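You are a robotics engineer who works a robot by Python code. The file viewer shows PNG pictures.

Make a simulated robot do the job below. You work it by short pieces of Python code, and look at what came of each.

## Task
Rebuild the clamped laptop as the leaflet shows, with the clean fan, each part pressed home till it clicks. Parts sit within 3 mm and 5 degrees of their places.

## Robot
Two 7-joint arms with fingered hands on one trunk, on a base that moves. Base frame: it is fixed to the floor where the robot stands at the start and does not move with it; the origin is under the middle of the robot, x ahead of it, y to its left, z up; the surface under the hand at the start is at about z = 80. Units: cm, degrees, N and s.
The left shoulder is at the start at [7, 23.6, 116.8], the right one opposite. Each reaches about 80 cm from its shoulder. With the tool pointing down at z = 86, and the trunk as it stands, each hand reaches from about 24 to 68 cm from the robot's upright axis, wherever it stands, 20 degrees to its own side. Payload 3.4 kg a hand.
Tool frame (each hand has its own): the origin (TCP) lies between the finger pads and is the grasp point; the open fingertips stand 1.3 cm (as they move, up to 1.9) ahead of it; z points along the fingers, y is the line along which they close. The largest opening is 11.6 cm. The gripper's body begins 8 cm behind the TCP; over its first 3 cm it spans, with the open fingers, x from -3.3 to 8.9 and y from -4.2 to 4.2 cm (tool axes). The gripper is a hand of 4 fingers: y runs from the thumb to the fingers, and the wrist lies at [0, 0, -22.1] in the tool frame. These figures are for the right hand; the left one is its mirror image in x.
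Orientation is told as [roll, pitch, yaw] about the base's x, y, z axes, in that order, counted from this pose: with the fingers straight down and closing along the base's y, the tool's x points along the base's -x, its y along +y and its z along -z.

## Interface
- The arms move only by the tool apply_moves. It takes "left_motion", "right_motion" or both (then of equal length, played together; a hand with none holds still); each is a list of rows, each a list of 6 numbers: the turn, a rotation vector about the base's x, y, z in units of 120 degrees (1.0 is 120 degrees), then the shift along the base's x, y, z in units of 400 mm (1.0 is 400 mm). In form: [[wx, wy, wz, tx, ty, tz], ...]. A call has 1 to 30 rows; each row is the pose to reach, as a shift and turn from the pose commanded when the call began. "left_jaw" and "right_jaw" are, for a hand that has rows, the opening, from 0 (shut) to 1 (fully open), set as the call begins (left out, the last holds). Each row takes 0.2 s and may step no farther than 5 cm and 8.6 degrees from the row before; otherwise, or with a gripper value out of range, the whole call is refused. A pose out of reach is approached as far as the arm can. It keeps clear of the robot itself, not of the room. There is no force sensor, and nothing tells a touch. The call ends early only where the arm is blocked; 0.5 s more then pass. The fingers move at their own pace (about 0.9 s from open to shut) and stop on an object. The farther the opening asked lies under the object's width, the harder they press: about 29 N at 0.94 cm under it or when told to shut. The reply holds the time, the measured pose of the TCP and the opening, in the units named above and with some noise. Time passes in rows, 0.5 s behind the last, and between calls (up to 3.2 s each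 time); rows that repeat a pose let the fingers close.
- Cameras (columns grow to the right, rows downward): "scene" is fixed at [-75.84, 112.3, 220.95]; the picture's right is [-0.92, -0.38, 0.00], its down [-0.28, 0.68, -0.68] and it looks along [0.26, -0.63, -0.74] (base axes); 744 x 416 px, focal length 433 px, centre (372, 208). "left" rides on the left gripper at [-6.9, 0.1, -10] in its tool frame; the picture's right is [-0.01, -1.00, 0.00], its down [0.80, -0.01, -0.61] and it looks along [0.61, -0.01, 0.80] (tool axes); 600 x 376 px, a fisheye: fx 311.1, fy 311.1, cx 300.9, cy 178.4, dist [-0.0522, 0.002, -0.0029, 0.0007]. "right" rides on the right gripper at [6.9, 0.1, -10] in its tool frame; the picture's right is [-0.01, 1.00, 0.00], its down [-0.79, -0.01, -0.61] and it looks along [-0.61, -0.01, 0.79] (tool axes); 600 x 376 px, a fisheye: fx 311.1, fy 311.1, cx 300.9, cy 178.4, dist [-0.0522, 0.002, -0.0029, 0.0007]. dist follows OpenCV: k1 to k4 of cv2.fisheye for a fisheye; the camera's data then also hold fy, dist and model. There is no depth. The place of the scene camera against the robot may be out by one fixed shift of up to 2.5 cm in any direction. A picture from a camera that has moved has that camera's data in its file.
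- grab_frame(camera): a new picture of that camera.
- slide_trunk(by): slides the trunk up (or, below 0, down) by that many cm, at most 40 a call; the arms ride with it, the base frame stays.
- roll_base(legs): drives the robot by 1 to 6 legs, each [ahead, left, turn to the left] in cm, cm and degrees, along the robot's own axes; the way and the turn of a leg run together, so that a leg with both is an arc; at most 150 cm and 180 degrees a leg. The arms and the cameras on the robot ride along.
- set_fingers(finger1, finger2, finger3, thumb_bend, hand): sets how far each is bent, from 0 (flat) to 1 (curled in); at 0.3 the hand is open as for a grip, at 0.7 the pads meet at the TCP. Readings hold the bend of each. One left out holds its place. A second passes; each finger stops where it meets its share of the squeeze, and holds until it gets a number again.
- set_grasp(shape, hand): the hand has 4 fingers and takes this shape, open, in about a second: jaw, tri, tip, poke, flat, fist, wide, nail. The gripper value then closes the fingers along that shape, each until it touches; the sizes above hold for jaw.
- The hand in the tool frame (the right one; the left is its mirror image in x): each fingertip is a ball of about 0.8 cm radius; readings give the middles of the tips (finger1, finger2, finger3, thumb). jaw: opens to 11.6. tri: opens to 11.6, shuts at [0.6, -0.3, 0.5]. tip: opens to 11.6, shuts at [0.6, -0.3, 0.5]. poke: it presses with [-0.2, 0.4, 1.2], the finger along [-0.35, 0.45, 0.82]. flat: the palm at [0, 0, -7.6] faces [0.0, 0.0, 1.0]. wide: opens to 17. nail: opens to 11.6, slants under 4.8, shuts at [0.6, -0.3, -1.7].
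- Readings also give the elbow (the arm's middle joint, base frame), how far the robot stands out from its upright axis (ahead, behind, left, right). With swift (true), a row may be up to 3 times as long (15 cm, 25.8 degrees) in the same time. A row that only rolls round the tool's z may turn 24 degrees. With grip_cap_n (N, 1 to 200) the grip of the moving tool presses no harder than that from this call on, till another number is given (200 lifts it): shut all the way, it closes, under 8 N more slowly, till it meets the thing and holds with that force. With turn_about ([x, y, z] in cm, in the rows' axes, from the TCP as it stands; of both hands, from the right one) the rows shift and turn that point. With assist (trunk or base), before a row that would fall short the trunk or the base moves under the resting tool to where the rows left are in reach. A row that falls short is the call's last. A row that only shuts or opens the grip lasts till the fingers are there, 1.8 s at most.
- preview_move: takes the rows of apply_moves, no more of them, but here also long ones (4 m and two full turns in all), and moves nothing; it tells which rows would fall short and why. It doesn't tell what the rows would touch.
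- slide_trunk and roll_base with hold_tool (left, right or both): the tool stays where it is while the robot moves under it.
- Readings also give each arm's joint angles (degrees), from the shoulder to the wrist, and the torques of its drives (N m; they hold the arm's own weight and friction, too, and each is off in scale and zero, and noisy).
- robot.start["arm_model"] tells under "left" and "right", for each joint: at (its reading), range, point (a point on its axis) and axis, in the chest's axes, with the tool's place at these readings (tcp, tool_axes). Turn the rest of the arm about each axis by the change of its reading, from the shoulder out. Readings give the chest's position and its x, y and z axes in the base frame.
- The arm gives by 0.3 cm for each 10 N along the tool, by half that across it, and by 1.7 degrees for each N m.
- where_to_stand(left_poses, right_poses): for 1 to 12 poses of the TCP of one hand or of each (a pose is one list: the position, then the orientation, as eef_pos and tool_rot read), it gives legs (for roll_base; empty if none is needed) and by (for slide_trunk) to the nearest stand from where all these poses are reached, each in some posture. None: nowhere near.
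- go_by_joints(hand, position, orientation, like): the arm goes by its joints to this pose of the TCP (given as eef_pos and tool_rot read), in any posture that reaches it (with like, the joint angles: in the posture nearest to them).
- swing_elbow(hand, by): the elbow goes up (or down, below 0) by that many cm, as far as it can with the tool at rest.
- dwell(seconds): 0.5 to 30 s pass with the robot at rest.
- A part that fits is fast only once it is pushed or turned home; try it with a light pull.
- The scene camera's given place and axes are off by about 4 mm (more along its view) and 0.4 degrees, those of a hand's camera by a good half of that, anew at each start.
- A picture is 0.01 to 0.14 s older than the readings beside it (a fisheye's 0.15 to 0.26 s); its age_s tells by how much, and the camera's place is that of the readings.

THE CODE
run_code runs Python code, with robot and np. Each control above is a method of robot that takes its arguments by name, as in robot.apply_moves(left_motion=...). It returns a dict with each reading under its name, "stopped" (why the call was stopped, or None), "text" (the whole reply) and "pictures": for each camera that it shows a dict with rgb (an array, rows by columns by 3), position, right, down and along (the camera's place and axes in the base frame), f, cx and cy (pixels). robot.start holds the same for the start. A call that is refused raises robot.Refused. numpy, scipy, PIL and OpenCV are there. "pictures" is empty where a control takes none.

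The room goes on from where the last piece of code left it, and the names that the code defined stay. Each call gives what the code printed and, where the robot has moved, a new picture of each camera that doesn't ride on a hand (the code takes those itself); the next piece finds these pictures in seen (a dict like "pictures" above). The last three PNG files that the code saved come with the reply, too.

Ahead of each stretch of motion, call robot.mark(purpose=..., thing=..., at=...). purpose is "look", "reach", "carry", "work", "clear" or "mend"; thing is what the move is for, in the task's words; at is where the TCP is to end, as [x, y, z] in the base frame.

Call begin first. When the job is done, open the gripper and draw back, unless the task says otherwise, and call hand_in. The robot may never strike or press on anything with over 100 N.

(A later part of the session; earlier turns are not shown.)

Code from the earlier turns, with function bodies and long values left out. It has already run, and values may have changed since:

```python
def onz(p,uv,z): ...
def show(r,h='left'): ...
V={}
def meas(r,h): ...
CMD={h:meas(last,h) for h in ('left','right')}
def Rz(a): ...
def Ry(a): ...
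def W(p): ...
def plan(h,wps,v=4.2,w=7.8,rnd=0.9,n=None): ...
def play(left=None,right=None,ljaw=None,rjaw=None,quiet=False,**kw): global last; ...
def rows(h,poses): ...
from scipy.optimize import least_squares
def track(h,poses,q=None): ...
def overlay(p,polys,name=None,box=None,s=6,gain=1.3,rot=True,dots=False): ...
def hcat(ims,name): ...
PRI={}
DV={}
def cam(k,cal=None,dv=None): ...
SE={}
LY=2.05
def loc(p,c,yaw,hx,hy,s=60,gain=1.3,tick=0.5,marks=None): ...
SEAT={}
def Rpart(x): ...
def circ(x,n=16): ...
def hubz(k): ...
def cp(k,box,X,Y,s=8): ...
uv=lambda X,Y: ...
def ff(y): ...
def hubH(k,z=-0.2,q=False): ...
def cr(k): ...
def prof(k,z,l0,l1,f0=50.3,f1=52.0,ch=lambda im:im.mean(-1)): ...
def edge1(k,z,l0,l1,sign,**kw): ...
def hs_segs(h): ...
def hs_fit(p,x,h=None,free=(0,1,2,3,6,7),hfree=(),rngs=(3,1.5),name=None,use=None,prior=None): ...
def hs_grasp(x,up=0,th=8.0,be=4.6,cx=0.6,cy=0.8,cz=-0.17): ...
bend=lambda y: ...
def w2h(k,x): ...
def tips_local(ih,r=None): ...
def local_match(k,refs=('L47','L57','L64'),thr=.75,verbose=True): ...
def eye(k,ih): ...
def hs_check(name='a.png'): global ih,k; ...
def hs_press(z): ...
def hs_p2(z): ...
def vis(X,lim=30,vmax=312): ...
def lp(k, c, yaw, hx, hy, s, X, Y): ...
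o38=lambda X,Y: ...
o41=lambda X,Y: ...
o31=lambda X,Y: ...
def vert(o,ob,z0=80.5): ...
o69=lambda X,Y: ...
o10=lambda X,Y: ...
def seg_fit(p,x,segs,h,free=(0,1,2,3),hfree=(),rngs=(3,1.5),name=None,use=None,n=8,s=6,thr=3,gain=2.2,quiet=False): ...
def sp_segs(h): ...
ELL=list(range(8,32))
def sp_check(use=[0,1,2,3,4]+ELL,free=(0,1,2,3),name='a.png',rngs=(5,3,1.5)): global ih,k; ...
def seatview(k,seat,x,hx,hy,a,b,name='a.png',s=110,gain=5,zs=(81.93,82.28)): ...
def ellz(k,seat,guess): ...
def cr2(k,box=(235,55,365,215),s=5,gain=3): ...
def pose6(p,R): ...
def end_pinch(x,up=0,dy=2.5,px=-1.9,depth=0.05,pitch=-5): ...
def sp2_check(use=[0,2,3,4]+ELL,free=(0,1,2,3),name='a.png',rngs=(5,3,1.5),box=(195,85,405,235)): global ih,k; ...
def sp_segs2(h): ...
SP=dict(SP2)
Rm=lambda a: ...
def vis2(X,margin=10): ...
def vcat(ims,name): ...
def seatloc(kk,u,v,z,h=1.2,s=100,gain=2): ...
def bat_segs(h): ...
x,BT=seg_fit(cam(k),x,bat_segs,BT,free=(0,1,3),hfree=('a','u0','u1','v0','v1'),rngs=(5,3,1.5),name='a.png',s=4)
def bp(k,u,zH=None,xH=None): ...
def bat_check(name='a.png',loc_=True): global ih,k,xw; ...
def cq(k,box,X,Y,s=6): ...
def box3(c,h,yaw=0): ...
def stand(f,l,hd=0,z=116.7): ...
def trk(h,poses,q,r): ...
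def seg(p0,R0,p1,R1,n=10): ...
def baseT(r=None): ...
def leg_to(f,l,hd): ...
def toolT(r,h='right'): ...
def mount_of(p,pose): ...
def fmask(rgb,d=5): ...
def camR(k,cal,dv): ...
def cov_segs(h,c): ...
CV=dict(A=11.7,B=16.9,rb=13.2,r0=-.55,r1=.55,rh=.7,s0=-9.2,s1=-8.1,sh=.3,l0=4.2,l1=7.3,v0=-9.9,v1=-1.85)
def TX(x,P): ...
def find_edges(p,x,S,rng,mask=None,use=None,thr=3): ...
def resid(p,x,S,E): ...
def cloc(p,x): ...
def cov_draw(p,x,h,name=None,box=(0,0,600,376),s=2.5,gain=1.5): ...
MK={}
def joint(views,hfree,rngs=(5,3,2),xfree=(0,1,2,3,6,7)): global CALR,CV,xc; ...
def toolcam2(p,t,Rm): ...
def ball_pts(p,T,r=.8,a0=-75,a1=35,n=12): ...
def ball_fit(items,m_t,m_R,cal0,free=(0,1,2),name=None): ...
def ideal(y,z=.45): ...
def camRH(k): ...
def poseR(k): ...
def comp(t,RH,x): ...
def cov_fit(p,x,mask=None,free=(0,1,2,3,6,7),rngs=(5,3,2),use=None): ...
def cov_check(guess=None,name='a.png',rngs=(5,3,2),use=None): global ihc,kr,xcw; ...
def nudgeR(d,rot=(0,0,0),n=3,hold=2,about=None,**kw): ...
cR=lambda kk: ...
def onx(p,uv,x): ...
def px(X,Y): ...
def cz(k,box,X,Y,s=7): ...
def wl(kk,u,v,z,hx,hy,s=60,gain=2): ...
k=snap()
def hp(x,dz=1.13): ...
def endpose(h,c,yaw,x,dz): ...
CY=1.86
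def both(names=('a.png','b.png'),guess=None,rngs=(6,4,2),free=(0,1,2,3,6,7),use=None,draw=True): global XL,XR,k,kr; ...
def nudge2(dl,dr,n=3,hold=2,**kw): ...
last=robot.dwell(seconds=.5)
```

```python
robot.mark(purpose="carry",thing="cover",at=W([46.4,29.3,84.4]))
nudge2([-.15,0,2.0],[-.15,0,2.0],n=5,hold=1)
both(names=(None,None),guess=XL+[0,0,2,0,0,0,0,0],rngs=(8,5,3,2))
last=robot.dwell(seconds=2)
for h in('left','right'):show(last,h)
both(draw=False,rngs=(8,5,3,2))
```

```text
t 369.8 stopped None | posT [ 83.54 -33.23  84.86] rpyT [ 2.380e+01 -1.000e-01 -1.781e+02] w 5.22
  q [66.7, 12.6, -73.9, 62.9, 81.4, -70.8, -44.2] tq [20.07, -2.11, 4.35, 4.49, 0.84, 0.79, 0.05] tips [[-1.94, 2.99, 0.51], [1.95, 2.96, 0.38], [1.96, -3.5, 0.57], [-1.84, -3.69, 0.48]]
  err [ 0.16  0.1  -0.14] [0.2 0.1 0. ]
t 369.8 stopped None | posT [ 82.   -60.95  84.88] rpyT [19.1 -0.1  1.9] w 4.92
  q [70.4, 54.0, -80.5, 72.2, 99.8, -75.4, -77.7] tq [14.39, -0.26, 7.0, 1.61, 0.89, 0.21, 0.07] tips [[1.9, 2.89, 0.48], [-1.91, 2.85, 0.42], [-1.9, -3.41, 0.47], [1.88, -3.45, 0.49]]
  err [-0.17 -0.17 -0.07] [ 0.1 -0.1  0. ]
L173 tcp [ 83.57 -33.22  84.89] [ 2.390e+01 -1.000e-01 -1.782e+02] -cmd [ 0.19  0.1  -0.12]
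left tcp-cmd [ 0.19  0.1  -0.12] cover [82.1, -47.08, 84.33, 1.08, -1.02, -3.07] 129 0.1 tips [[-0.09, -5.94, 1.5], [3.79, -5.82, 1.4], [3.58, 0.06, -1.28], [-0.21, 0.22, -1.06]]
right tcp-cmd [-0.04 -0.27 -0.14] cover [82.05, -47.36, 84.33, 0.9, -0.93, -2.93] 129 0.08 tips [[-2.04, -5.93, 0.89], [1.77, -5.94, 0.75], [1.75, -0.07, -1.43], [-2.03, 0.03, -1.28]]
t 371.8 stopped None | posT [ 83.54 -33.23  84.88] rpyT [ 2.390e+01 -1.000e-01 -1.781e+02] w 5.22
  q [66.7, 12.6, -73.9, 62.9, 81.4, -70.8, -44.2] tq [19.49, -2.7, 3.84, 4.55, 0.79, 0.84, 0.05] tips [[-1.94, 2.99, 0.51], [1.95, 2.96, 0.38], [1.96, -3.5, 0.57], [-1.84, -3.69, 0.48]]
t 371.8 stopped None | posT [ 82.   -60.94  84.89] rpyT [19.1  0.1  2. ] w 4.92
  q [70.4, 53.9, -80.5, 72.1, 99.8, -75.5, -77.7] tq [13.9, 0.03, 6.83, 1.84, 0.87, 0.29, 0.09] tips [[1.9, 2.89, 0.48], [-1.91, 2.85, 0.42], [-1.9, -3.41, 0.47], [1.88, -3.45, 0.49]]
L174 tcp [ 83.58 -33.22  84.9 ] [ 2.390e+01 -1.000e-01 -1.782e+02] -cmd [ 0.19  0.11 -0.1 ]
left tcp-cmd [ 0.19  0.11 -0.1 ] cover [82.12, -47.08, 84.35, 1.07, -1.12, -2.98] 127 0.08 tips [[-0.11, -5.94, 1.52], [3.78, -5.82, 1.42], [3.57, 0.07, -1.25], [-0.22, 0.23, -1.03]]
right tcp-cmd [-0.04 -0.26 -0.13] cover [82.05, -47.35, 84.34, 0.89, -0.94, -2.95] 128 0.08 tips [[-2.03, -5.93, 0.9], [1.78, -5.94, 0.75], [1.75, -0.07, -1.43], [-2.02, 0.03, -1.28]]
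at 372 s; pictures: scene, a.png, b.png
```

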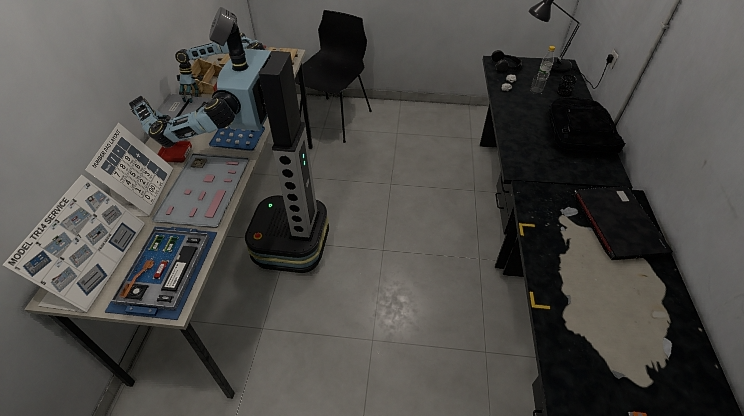

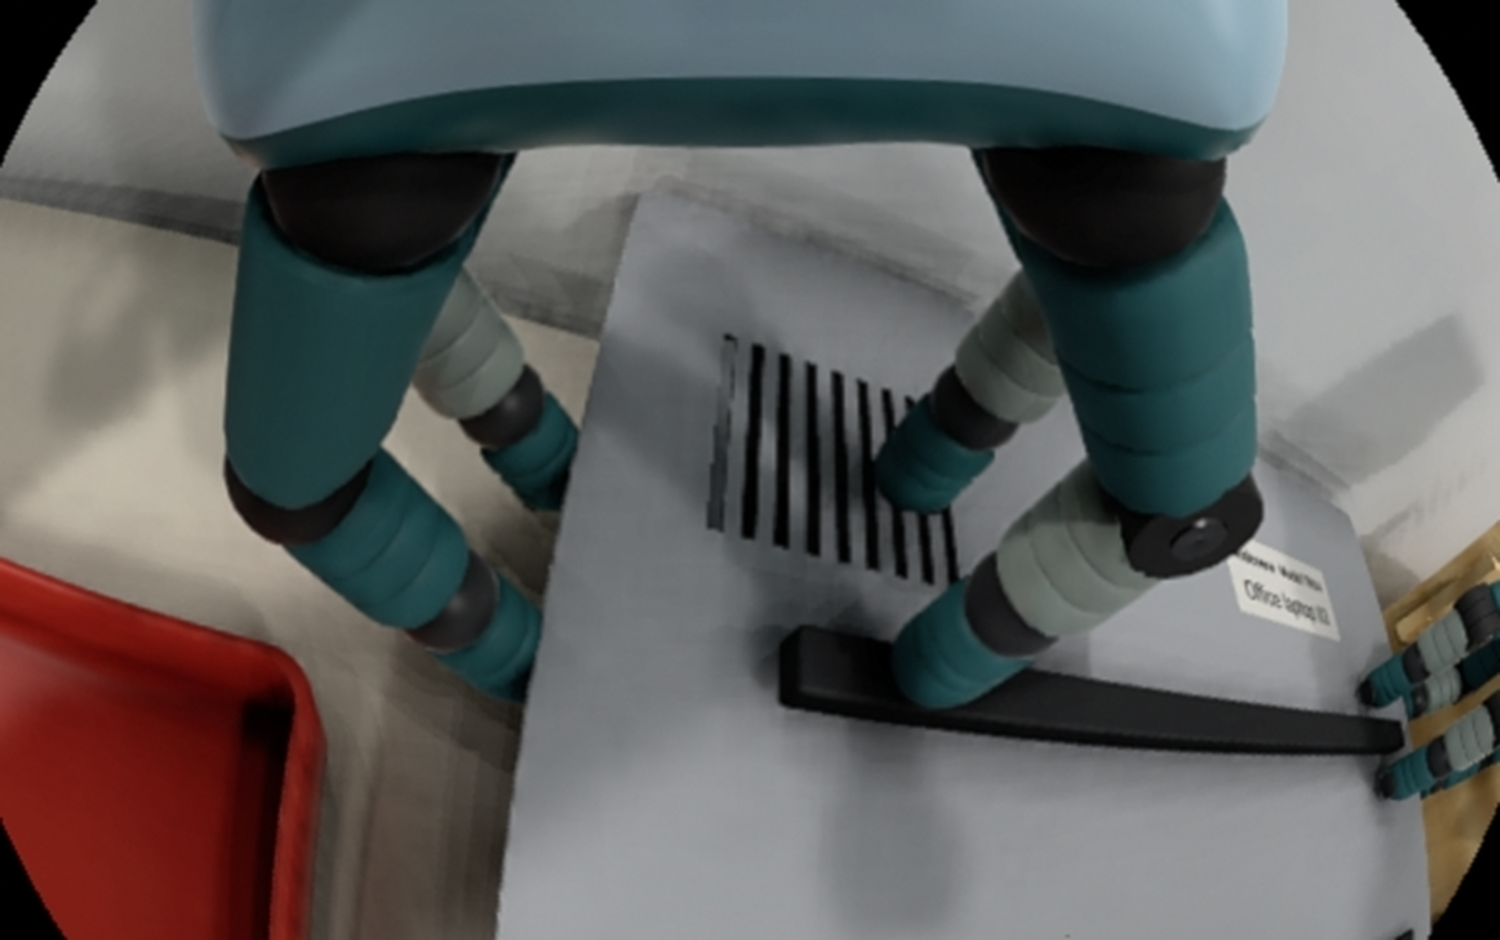

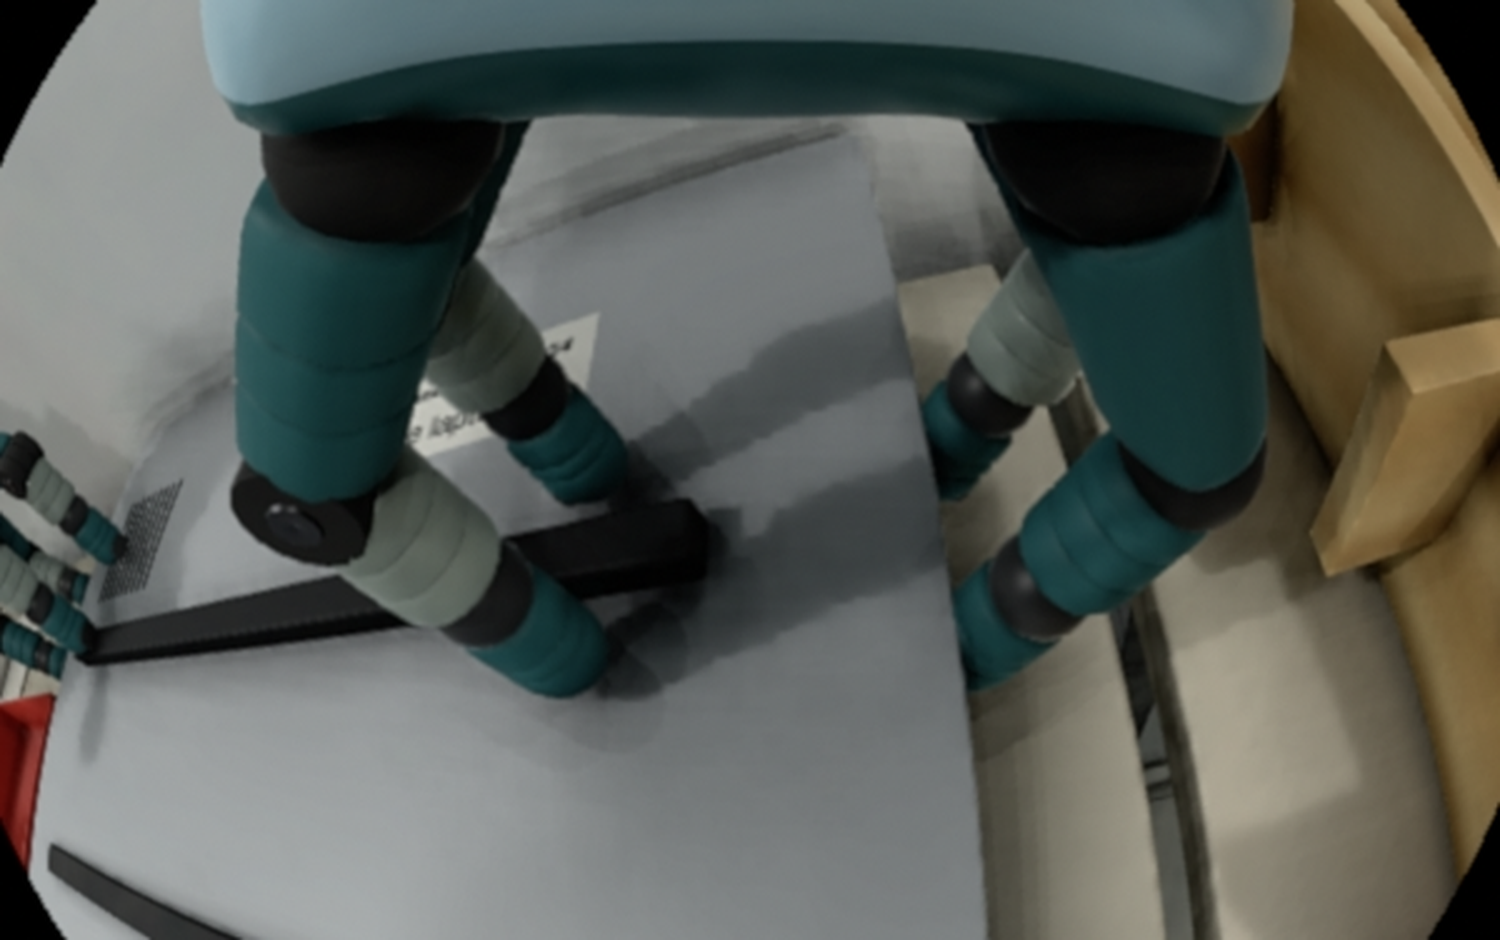

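```python
def rigid(X0,wps,v=3.0,rnd=1.2,n=None,hold=1,extra=None):
    """both hands move with the cover: X0 its pose now, wps (centre, R[, v]) its way"""
    c0,R0=np.array(X0[:3]),Rpart(X0);CMD['cov']=(c0,R0)
    P=plan('cov',wps,v=v,rnd=rnd,n=n);del CMD['cov'];P=P+[P[-1]]*hold;out={}
    for h in('left','right'):
        p,R=CMD[h];e=np.zeros(3) if extra is None else np.array(extra[h],float);N=len(P)-hold
        out[h]=[(c+Rc@(R0.T@(p-c0)+e*min(1,(i+1)/N)),Rc@R0.T@R) for i,(c,Rc) in enumerate(P)]
    return out
X0=(XL+XR)/2;b=baseT();Rlev=Rz(LY)
ct=np.r_[b[:2]+[42.7,-8],89.8]
M=rigid(X0,[(X0[:3]+[-1.5,.3,4.5],Rz(1.3)@Ry(-2),1.4),(ct,Rlev,2.2)],extra={'left':[0,-.05,0],'right':[0,.05,0]})
print(len(M['left']),track('left',M['left']),track('right',M['right']))
print(robot.preview_move(left_motion=rows('left',M['left']),right_motion=rows('right',M['right']))['text'][:200])
play(**M)
both(guess=np.r_[ct,LY,0,0,0,0],draw=False,rngs=(8,5,3,2))
```

```text
13 (array([ 63.8,  41.4, -70.7, 107.1,  84.5, -77.3, -26.1]), np.float64(0.0)) (array([ 72.2,  66.4, -80.4, 109.2,  98.7, -75.6, -52.4]), np.float64(0.0))
every row is in reach
left fingertips at the last pose, as now bent (base frame): [[74.9, -10.3, 91.4], [78.5, -9.2, 91.3], [76.7, -3.5, 88.7], [73.0, -4.6, 88.9]]
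right fingertips at the last pose, a
t 374.7 stopped None | posT [ 71.97 -25.04  90.46] rpyT [  22.7   -3.  -177.1] w 5.25
  q [63.8, 41.3, -70.7, 107.4, 84.2, -77.4, -25.8] tq [15.81, -1.48, 4.68, 3.42, 0.72, 1.12, 0.03] tips [[-1.96, 3.1, 0.42], [1.95, 2.96, 0.38], [1.96, -3.5, 0.57], [-1.84, -3.69, 0.48]]
  err [ 0.03  0.03 -0.17] [ 0.2  0.1 -0. ]
t 374.7 stopped None | posT [ 71.4  -52.48  90.04] rpyT [20.2  2.9  2.9] w 4.92
  q [72.0, 66.8, -80.4, 109.3, 98.8, -75.3, -52.8] tq [10.4, 0.06, 7.06, 2.1, 0.85, 0.9, 0.1] tips [[1.9, 2.89, 0.48], [-1.91, 2.85, 0.42], [-1.9, -3.41, 0.47], [1.83, -3.57, 0.49]]
  err [ 0.19 -0.04 -0.13] [ 0.1 -0.  -0. ]
L175 tcp [ 71.88 -25.12  90.5 ] [  22.8   -2.9 -177.1] -cmd [-0.06 -0.05 -0.13]
left tcp-cmd [-0.06 -0.05 -0.13] cover [70.74, -38.88, 89.83, 2.44, 0.08, -0.52] 129 0.1 tips [[-0.15, -6.11, 1.57], [3.75, -5.94, 1.32], [3.55, -0.06, -1.36], [-0.24, 0.12, -1.12]]
right tcp-cmd [ 0.16 -0.17 -0.07] cover [70.85, -39.05, 90.02, 2.37, -0.03, -0.21] 122 0.09 tips [[-1.93, -6.08, 0.72], [1.88, -6.04, 0.56], [1.79, -0.18, -1.63], [-1.93, -0.01, -1.51]]
at 375 s; pictures: scene, a.png, b.png
```

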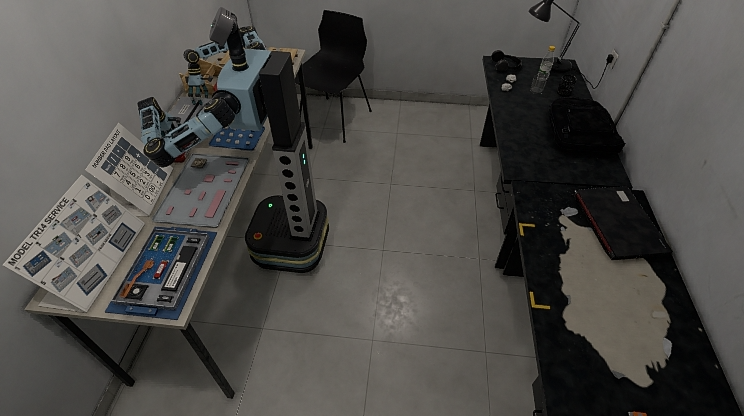

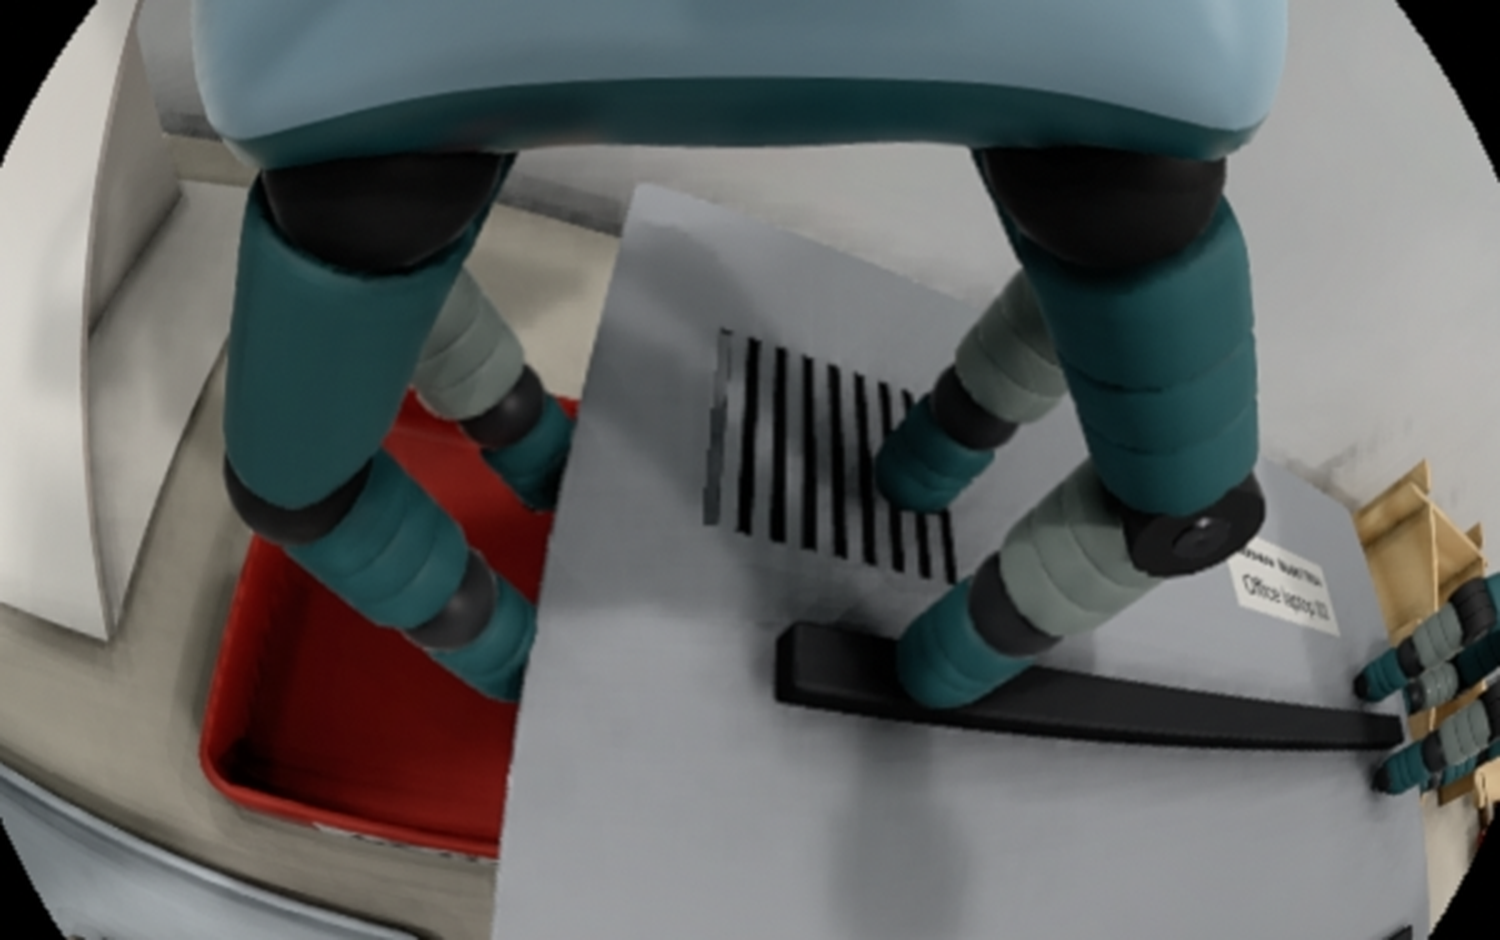

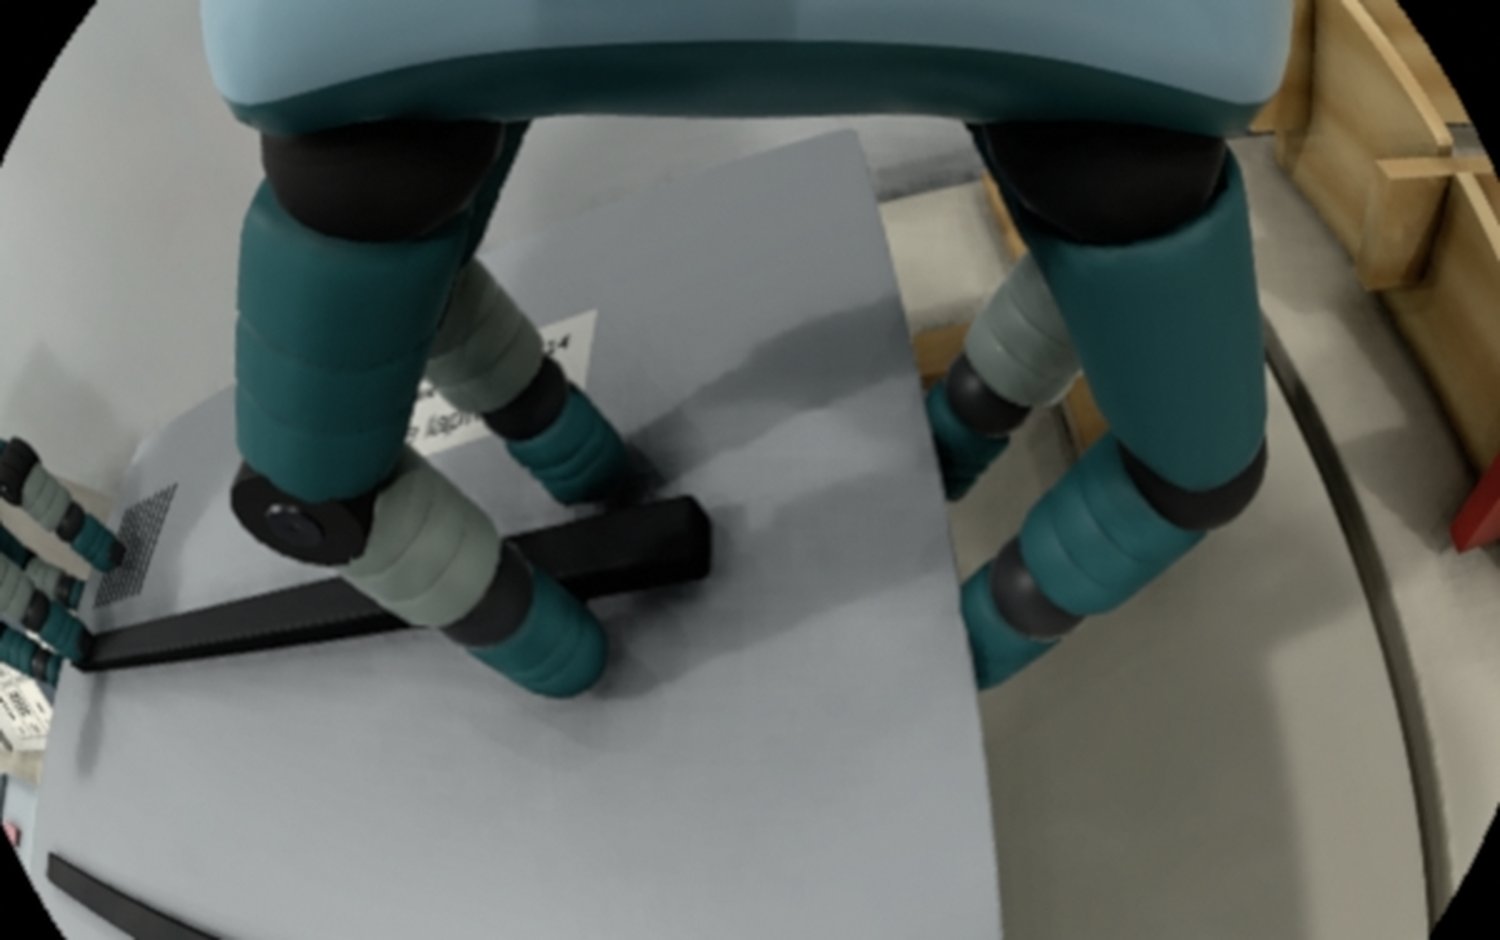

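```python
b=baseT();Q=Rz(-b[2])
l1=Q@np.array([-21,6,0]);l2=Q@np.array([4.3-b[0]+21,40-b[1]-6,0])
XL0,XR0=XL.copy(),XR.copy();pl0=PRI[k];pr0=poseR(kr)
offs={'left':pl0[0]-CMD['left'][0],'right':pr0[0]-CMD['right'][0]}
last=robot.roll_base(legs=[[float(l1[0]),float(l1[1]),0.],[float(l2[0]),float(l2[1]),0.]])
print(baseT(),last['stopped'])
for h in('left','right'):
    m=meas(last,h);CMD[h]=(m[0]-offs[h],m[1]);show(last,h)
t1,R1=meas(last,'left');D=R1@pl0[1].T
gs=comp(t1-D@pl0[0],D,XL0)
both(guess=gs,draw=False,rngs=(8,5,3,2))
```

```text
[ 4.61154091 40.69312707  0.5       ] None
t 380.0 stopped None | posT [48.4  46.53 90.51] rpyT [  22.8   -3.  -177. ] w 5.25
  q [63.9, 41.3, -70.7, 107.4, 84.2, -77.4, -25.8] tq [15.51, -0.98, 4.23, 3.24, 0.55, 1.2, 0.03] tips [[-1.96, 3.1, 0.42], [1.95, 2.96, 0.38], [1.96, -3.5, 0.57], [-1.84, -3.69, 0.48]]
t 380.0 stopped None | posT [47.71 19.02 90.09] rpyT [20.1  2.9  2.9] w 4.92
  q [72.0, 66.9, -80.4, 109.4, 98.8, -75.2, -52.8] tq [10.8, -0.61, 7.02, 1.51, 0.79, 0.75, 0.1] tips [[1.9, 2.89, 0.48], [-1.91, 2.85, 0.42], [-1.9, -3.41, 0.47], [1.83, -3.57, 0.49]]
L176 tcp [48.37 46.54 90.57] [  22.8   -3.  -177.1] -cmd [-0.09 -0.04 -0.07]
left tcp-cmd [-0.09 -0.04 -0.07] cover [47.23, 32.75, 89.89, 2.51, 0.21, -0.48] 123 0.09 tips [[-0.14, -6.09, 1.55], [3.76, -5.92, 1.3], [3.57, -0.05, -1.4], [-0.23, 0.14, -1.16]]
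right tcp-cmd [ 0.23 -0.33 -0.11] cover [47.27, 32.43, 89.95, 2.38, 0.02, -0.27] 125 0.08 tips [[-1.95, -6.07, 0.74], [1.86, -6.05, 0.57], [1.78, -0.18, -1.61], [-1.95, -0.01, -1.48]]
at 380 s; pictures: scene, a.png, b.png
```

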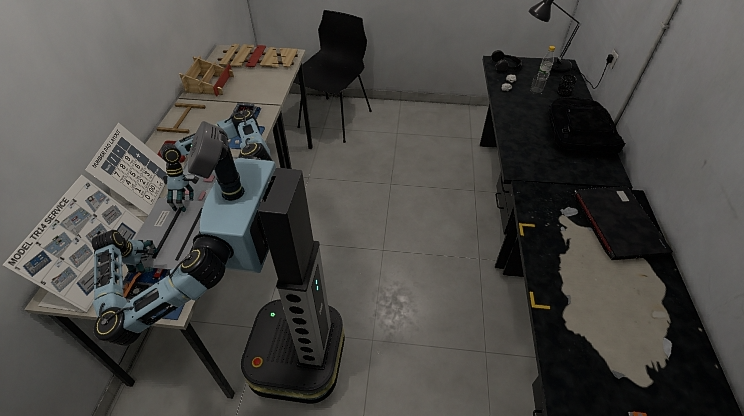

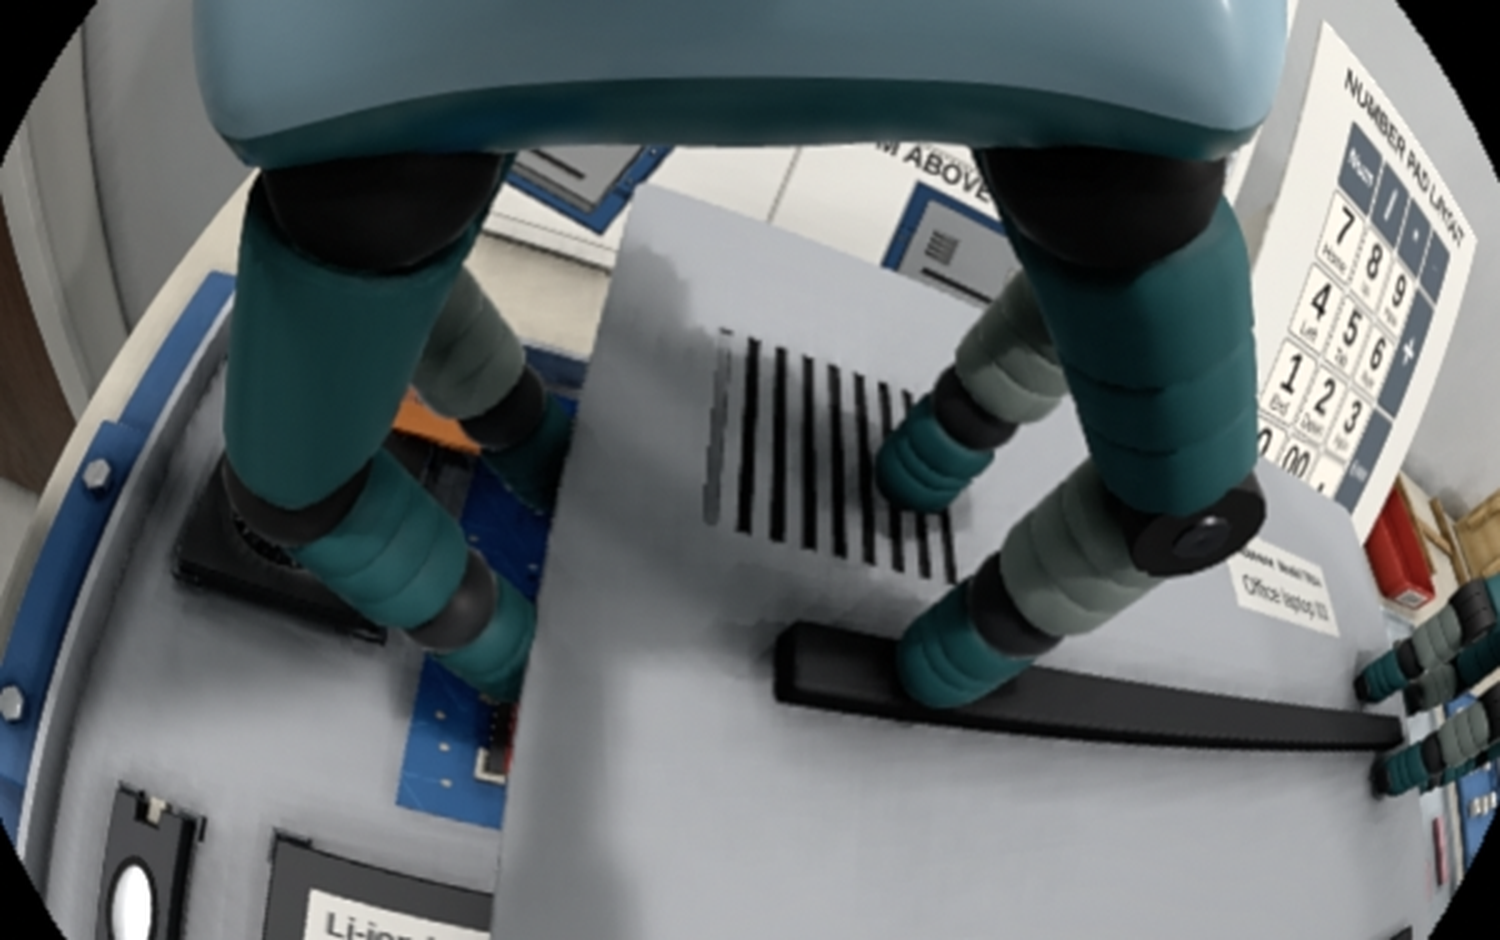

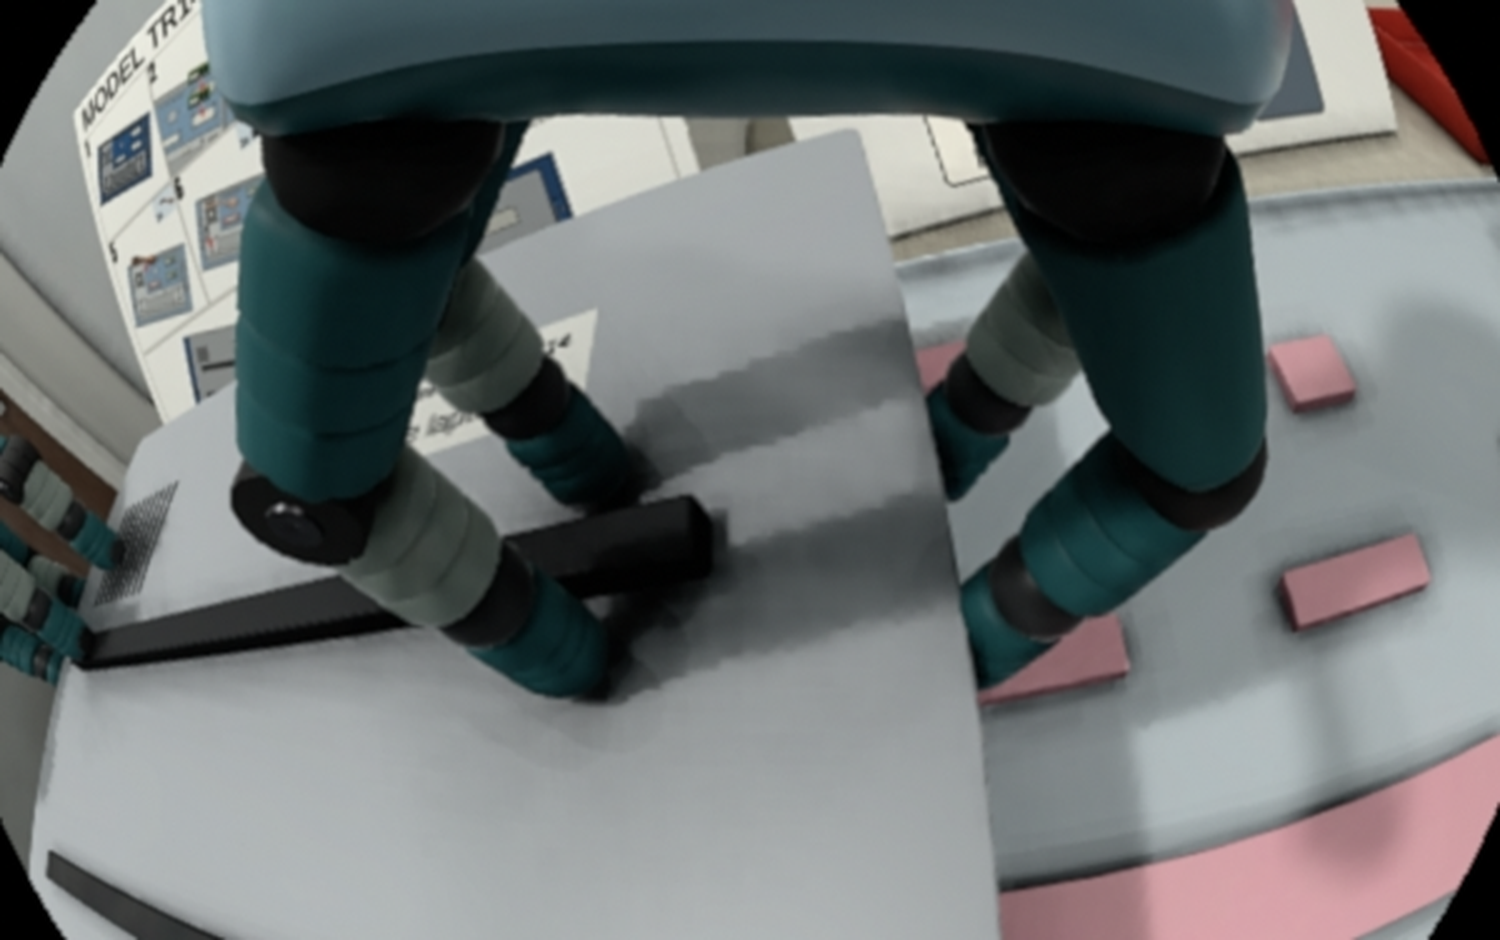

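```python
def lap_segs(h,c):
    a,b,t=h['a'],h['b'],h['t'];S=[]
    # inner top edges of the four walls (bright top, dark inner face)
    S+=[([a-t,-b+1,0],[a-t,b-1,0],[a+1,0,0],'bright',40),([-a+t,-b+1,0],[-a+t,b-1,0],[-a-1,0,0],'bright',40),
        ([-a+1,b-t,0],[a-1,b-t,0],[0,b+1,0],'bright',30),([-a+1,-b+t,0],[a-1,-b+t,0],[0,-b-1,0],'bright',30)]
    # outer top edges against the blue fixture
    S+=[([-a,-b+1,0],[-a,b-1,0],[0,0,0],'rch',40),([-a+1,b,0],[a-1,b,0],[0,0,0],'rch',30),([-a+1,-b,0],[a-1,-b,0],[0,0,0],'rch',30)]
    return S
LP=dict(a=11.55,b=16.75,t=.27);xl=np.array([46.68,43.8,83.3,2.05,0,0,0,0.])
views=['L2','L4','L166','L149','L146','L162','L159','L156','L133','L128','L81','L93','L109','L118','L61','L20','L34','L84']
def lapfit(views,rngs=(4,2.5,1.5)):
    global xl,LP
    for rng in rngs:
        EE={}
        for kk in views:
            if kk not in MK:MK[kk]=fmask(V[kk]['rgb'],6)
            p=cam(kk);c=cloc(p,xl);use=[]
            if c[0]<LP['a']-3:use.append(0)
            if c[0]>-LP['a']+3:use.append(1)
            if c[1]<LP['b']-3:use.append(2)
            if c[1]>-LP['b']+3:use.append(3)
            if -LP['a']+1<c[0]<-LP['a']+8:use.append(4)
            if LP['b']-1>c[1]>LP['b']-12:use.append(5)
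            if -LP['b']+1<c[1]<-LP['b']+12:use.append(6)
            EE[kk]=[e for e in find_edges(p,xl,lap_segs(LP,c),rng,MK[kk],use,thr=12)]
        def f(y):
            x=xl.copy();x[:4]=y[:4];h=dict(a=y[4],b=y[5],t=y[6]);S=lap_segs(h,0)
            return np.concatenate([resid(cam(kk),x,S,EE[kk]) for kk in views])
        so=least_squares(f,np.r_[xl[:4],LP['a'],LP['b'],LP['t']],loss='cauchy',f_scale=.5);xl[:4]=so.x[:4];LP=dict(a=so.x[4],b=so.x[5],t=so.x[6])
    print(np.round(xl[:4],3),{n:round(float(v),3) for n,v in LP.items()},len(so.fun),np.median(abs(so.fun)))
    for kk in views:
        r=resid(cam(kk),xl,lap_segs(LP,0),EE[kk]);J=np.array([e[0] for e in EE[kk]])
        print(kk,{int(j):(int((J==j).sum()),round(float(np.median(r[J==j])),2)) for j in set(J)})
lapfit(views)
```

```text
[46.755 43.837 83.314  2.058] {'a': 11.636, 'b': 16.827, 't': 0.305} 930 0.19409799094764213
L2 {0: (40, -0.18), 1: (39, -0.2), 2: (30, -0.15)}
L4 {0: (25, -0.06), 2: (27, -0.04), 3: (24, -0.04), 6: (21, -0.01)}
L166 {0: (21, -0.14), 1: (6, 0.06), 2: (27, -0.83), 4: (4, -0.04)}
L149 {0: (14, -0.02), 1: (5, -0.8), 3: (17, 0.17), 4: (3, 1.02), 6: (14, -0.12)}
L146 {0: (11, 0.04), 1: (4, -0.98), 3: (17, -0.06), 4: (4, 1.18), 6: (15, 0.07)}
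L162 {0: (21, 0.12), 1: (15, 0.21), 2: (14, 0.32), 4: (15, -0.12)}
L159 {0: (21, 0.03), 1: (11, 0.49), 4: (14, -0.33)}
L156 {0: (22, 0.21), 1: (17, 0.06), 2: (13, 0.49), 4: (14, 0.18)}
L133 {0: (23, -0.11), 2: (15, 0.78), 3: (14, -0.23), 5: (13, -0.72)}
L128 {0: (9, -0.19), 2: (14, -0.1), 3: (12, -0.09), 5: (12, 0.56)}
L81 {0: (8, 0.05), 1: (14, 0.87), 2: (13, -0.3), 5: (10, 0.15)}
L93 {0: (7, -0.77), 1: (13, -0.13), 2: (3, -1.23)}
L109 {0: (15, 0.89), 1: (18, -0.05), 2: (14, 0.67)}
L118 {0: (17, 0.84), 1: (16, -0.29), 2: (8, 0.35)}
L61 {0: (14, 0.07), 1: (13, 0.03)}
L20 {0: (13, -0.1), 1: (16, -0.04)}
L34 {0: (6, 0.2), 1: (9, -0.21)}
L84 {0: (23, -0.08), 1: (16, -0.03), 2: (7, -0.27)}
at 380 s; pictures: none, as the robot has not moved
```

```python
def lap_locate(kk,rngs=(5,3,2),name=None):
    xb=np.array([40.16,43.62,83.08,2.03,0,0,0,0]);xs=np.r_[SEAT['spkL'][:2],82.85,LY,0,0,0,0];xd=np.r_[SE['board'][:4],0,0,0,0];ha,hb=SE['board'][4]/2,SE['board'][5]/2
    G=[(xb,[s_+(10,) for s_ in bat_segs(BT)],[1,3,5,6]),(xs,[tuple(s_)+(1,) if j in ELL else tuple(s_)+(6,) for j,s_ in enumerate(sp_segs(SP))],[]),
       (xd,[([-ha,hb-2.2,0],[-ha,hb-.2,0],[0,hb-1,0],'blue',8),([-ha+.2,hb,0],[-ha+3,hb,0],[-ha+1,0,0],'blue',8)],[0,1]),(xl,lap_segs(LP,0),[2,5])]
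    mk=fmask(V[kk]['rgb'],4);DV.setdefault(kk,np.zeros(6))
    for rng in rngs:
        p=cam(kk);ee=[]
        for x,S,use in G:
            E=find_edges(p,x,S,rng,mk,use,thr=8)
            ee.append([e for e in E if cover_free(p,e[2])])
        f=lambda dv:np.r_[dv[:3]/.15,dv[3:]/.15,np.concatenate([resid(cam(kk,None,dv),x,S,E) for (x,S,_),E in zip(G,ee)])/.5]
        so=least_squares(f,DV[kk],loss='cauchy',f_scale=1.5);DV[kk]=so.x
    print(kk,np.round(so.x,2),[len(e) for e in ee],np.round(np.median(abs(so.fun[6:]))*.5,2))
    if name:overlay(cam(kk),[TX(x,np.linspace(s_[0],s_[1],20)) for x,S,use in G for j,s_ in enumerate(S) if j in use],name,box=(380,0,600,280),s=4.5,gain=1.4)
def cover_free(p,uv):
    X=onz(p,uv,XL[2]);d=Rpart(XL).T@(X-XL[:3]);return abs(d[1])>CV['B']+.2 or abs(d[0])>11.8
lap_locate('L176',name='a.png')
def wl2(kk,u,v,z,hx,hy,s=45,gain=1.8):
    c=xl[:3]+Rz(xl[3])@np.array([u,v,0]);c[2]=z;return loc(kk,c,xl[3],hx,hy,s=s,gain=gain)
hcat([wl2(kk,0,v,82.3,7,2.5) for kk,v in (('L176',18),('L4',18),('L133',18),('L166',-18),('L149',-18),('L4',-18),('L152',-18))],'b.png')
```

```text
L176 [ 0.04 -0.16  0.02 -0.07 -0.01 -0.05] [13, 0, 15, 43] 0.09
at 380 s; pictures: a.png, b.png
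```

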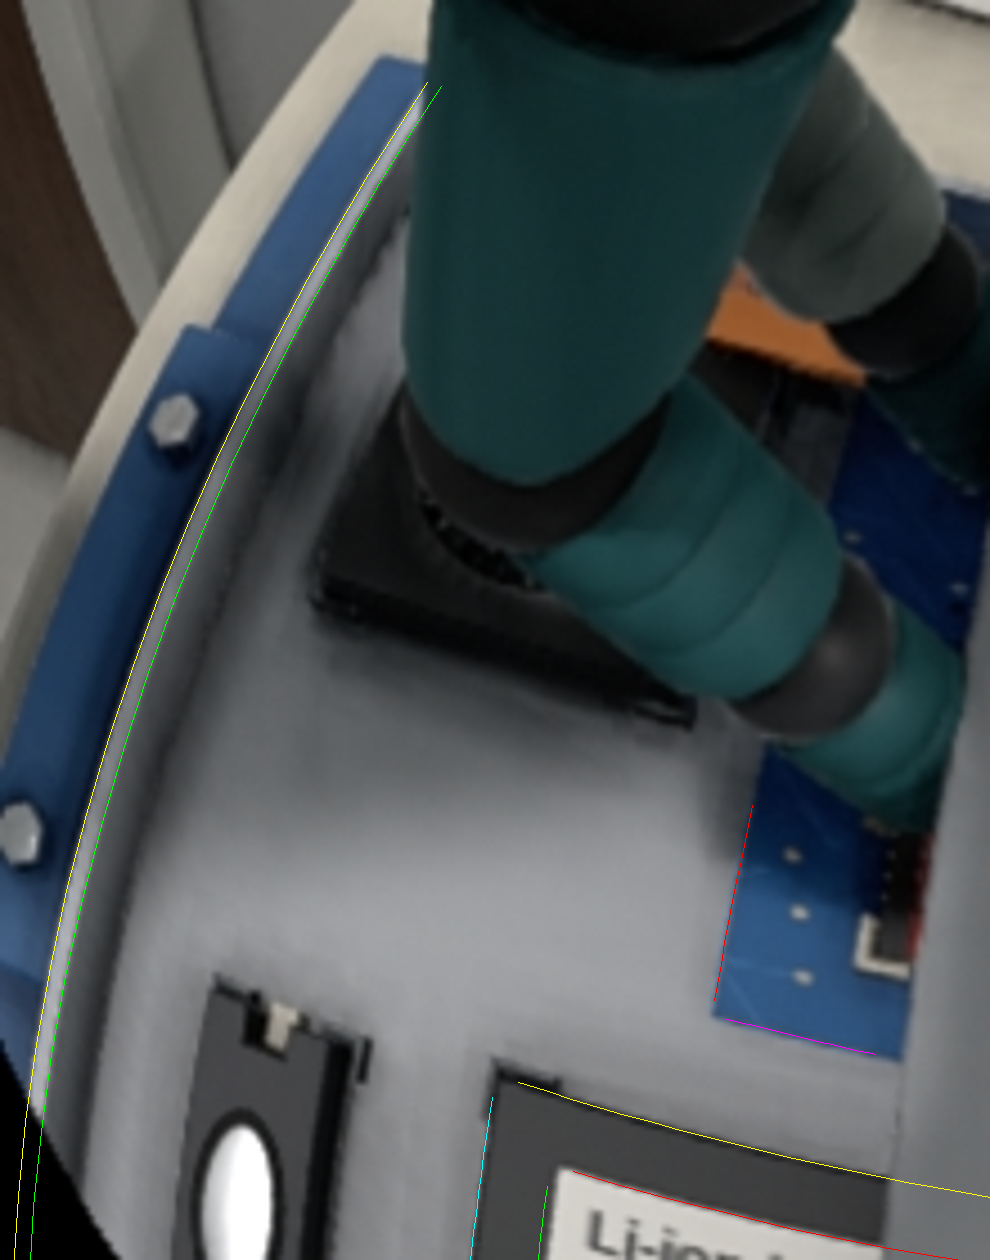

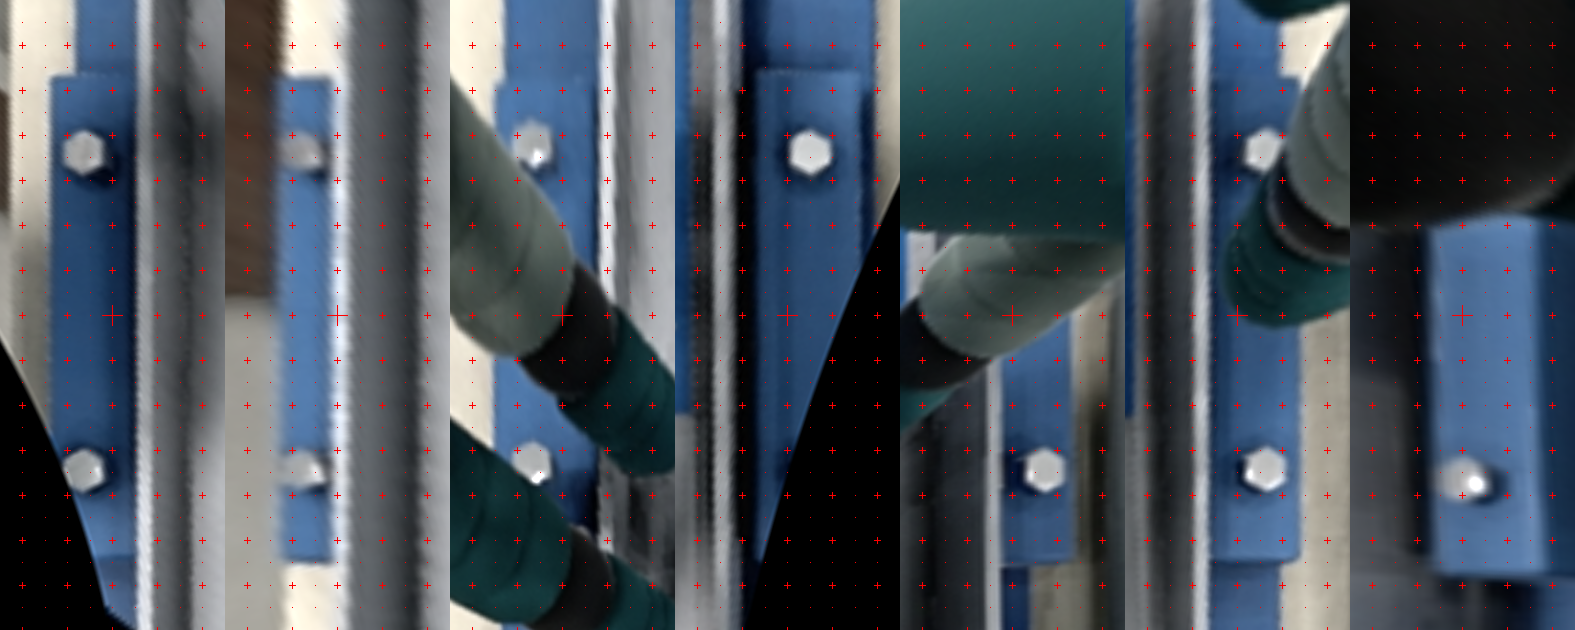

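```python
XLc,n,md=cov_fit(cam('L176'),XL,fmask(V['L176']['rgb'],3),rngs=(4,2));print(np.round(XLc,2),np.round(XR,2))
X0=(XLc+XR)/2
ct=np.r_[xl[:2],86.15]
M=rigid(X0,[(ct+[0,-1.5,1.8],Rz(xl[3]),2.2),(ct,Rz(xl[3]),1.0)],hold=2)
print(len(M['left']),track('left',M['left']),track('right',M['right']))
play(**M)
both(guess=np.r_[ct,xl[3],0,0,0,0],draw=False,rngs=(8,5,3,2))
```

```text
[47.26 32.59 89.93  2.47  0.    0.    0.16 -0.46] [ 4.727e+01  3.243e+01  8.995e+01  2.380e+00  0.000e+00  0.000e+00
  2.000e-02 -2.700e-01]
12 (array([ 56.9,  58.9, -68.8, 107.8,  90.2, -73. , -44.1]), np.float64(0.0)) (array([ 70. ,  49.2, -84.8, 108.6,  88.6, -69.8, -35.1]), np.float64(0.0))
t 382.6 stopped None | posT [47.94 57.89 86.71] rpyT [  23.2   -3.4 -177.5] w 5.25
  q [55.8, 59.3, -67.4, 108.5, 90.0, -73.4, -44.1] tq [12.79, 0.98, 4.45, 3.25, 0.71, 0.84, 0.0] tips [[-1.96, 3.1, 0.42], [1.95, 2.96, 0.38], [1.96, -3.5, 0.57], [-1.84, -3.69, 0.48]]
  err [-0.1  -0.01 -0.11] [-0.3  0.  -0.1]
t 382.6 stopped None | posT [47.18 30.45 86.21] rpyT [20.1  3.1  2.9] w 4.92
  q [70.5, 49.4, -85.2, 108.6, 88.9, -69.6, -35.7] tq [12.04, -1.2, 7.11, 1.98, 0.48, 0.86, 0.07] tips [[1.9, 2.89, 0.48], [-1.91, 2.85, 0.42], [-1.9, -3.41, 0.47], [1.88, -3.35, 0.52]]
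  err [ 0.22 -0.07 -0.18] [ 0.1 -0.2  0.4]
L177 tcp [47.89 57.98 86.71] [  23.1   -3.4 -177.5] -cmd [-0.15  0.08 -0.11]
left tcp-cmd [-0.15  0.08 -0.11] cover [46.7, 44.2, 86.12, 2.33, 0.32, 0.41] 114 0.11 tips [[-0.15, -6.08, 1.47], [3.75, -5.92, 1.25], [3.6, -0.07, -1.49], [-0.19, 0.13, -1.29]]
right tcp-cmd [ 0.08 -0.15 -0.21] cover [46.59, 43.9, 86.16, 2.09, 0.19, 0.44] 122 0.08 tips [[-1.96, -6.09, 0.69], [1.84, -6.09, 0.55], [1.81, -0.22, -1.62], [-1.97, -0.24, -1.47]]
at 383 s; pictures: scene, a.png, b.png
```

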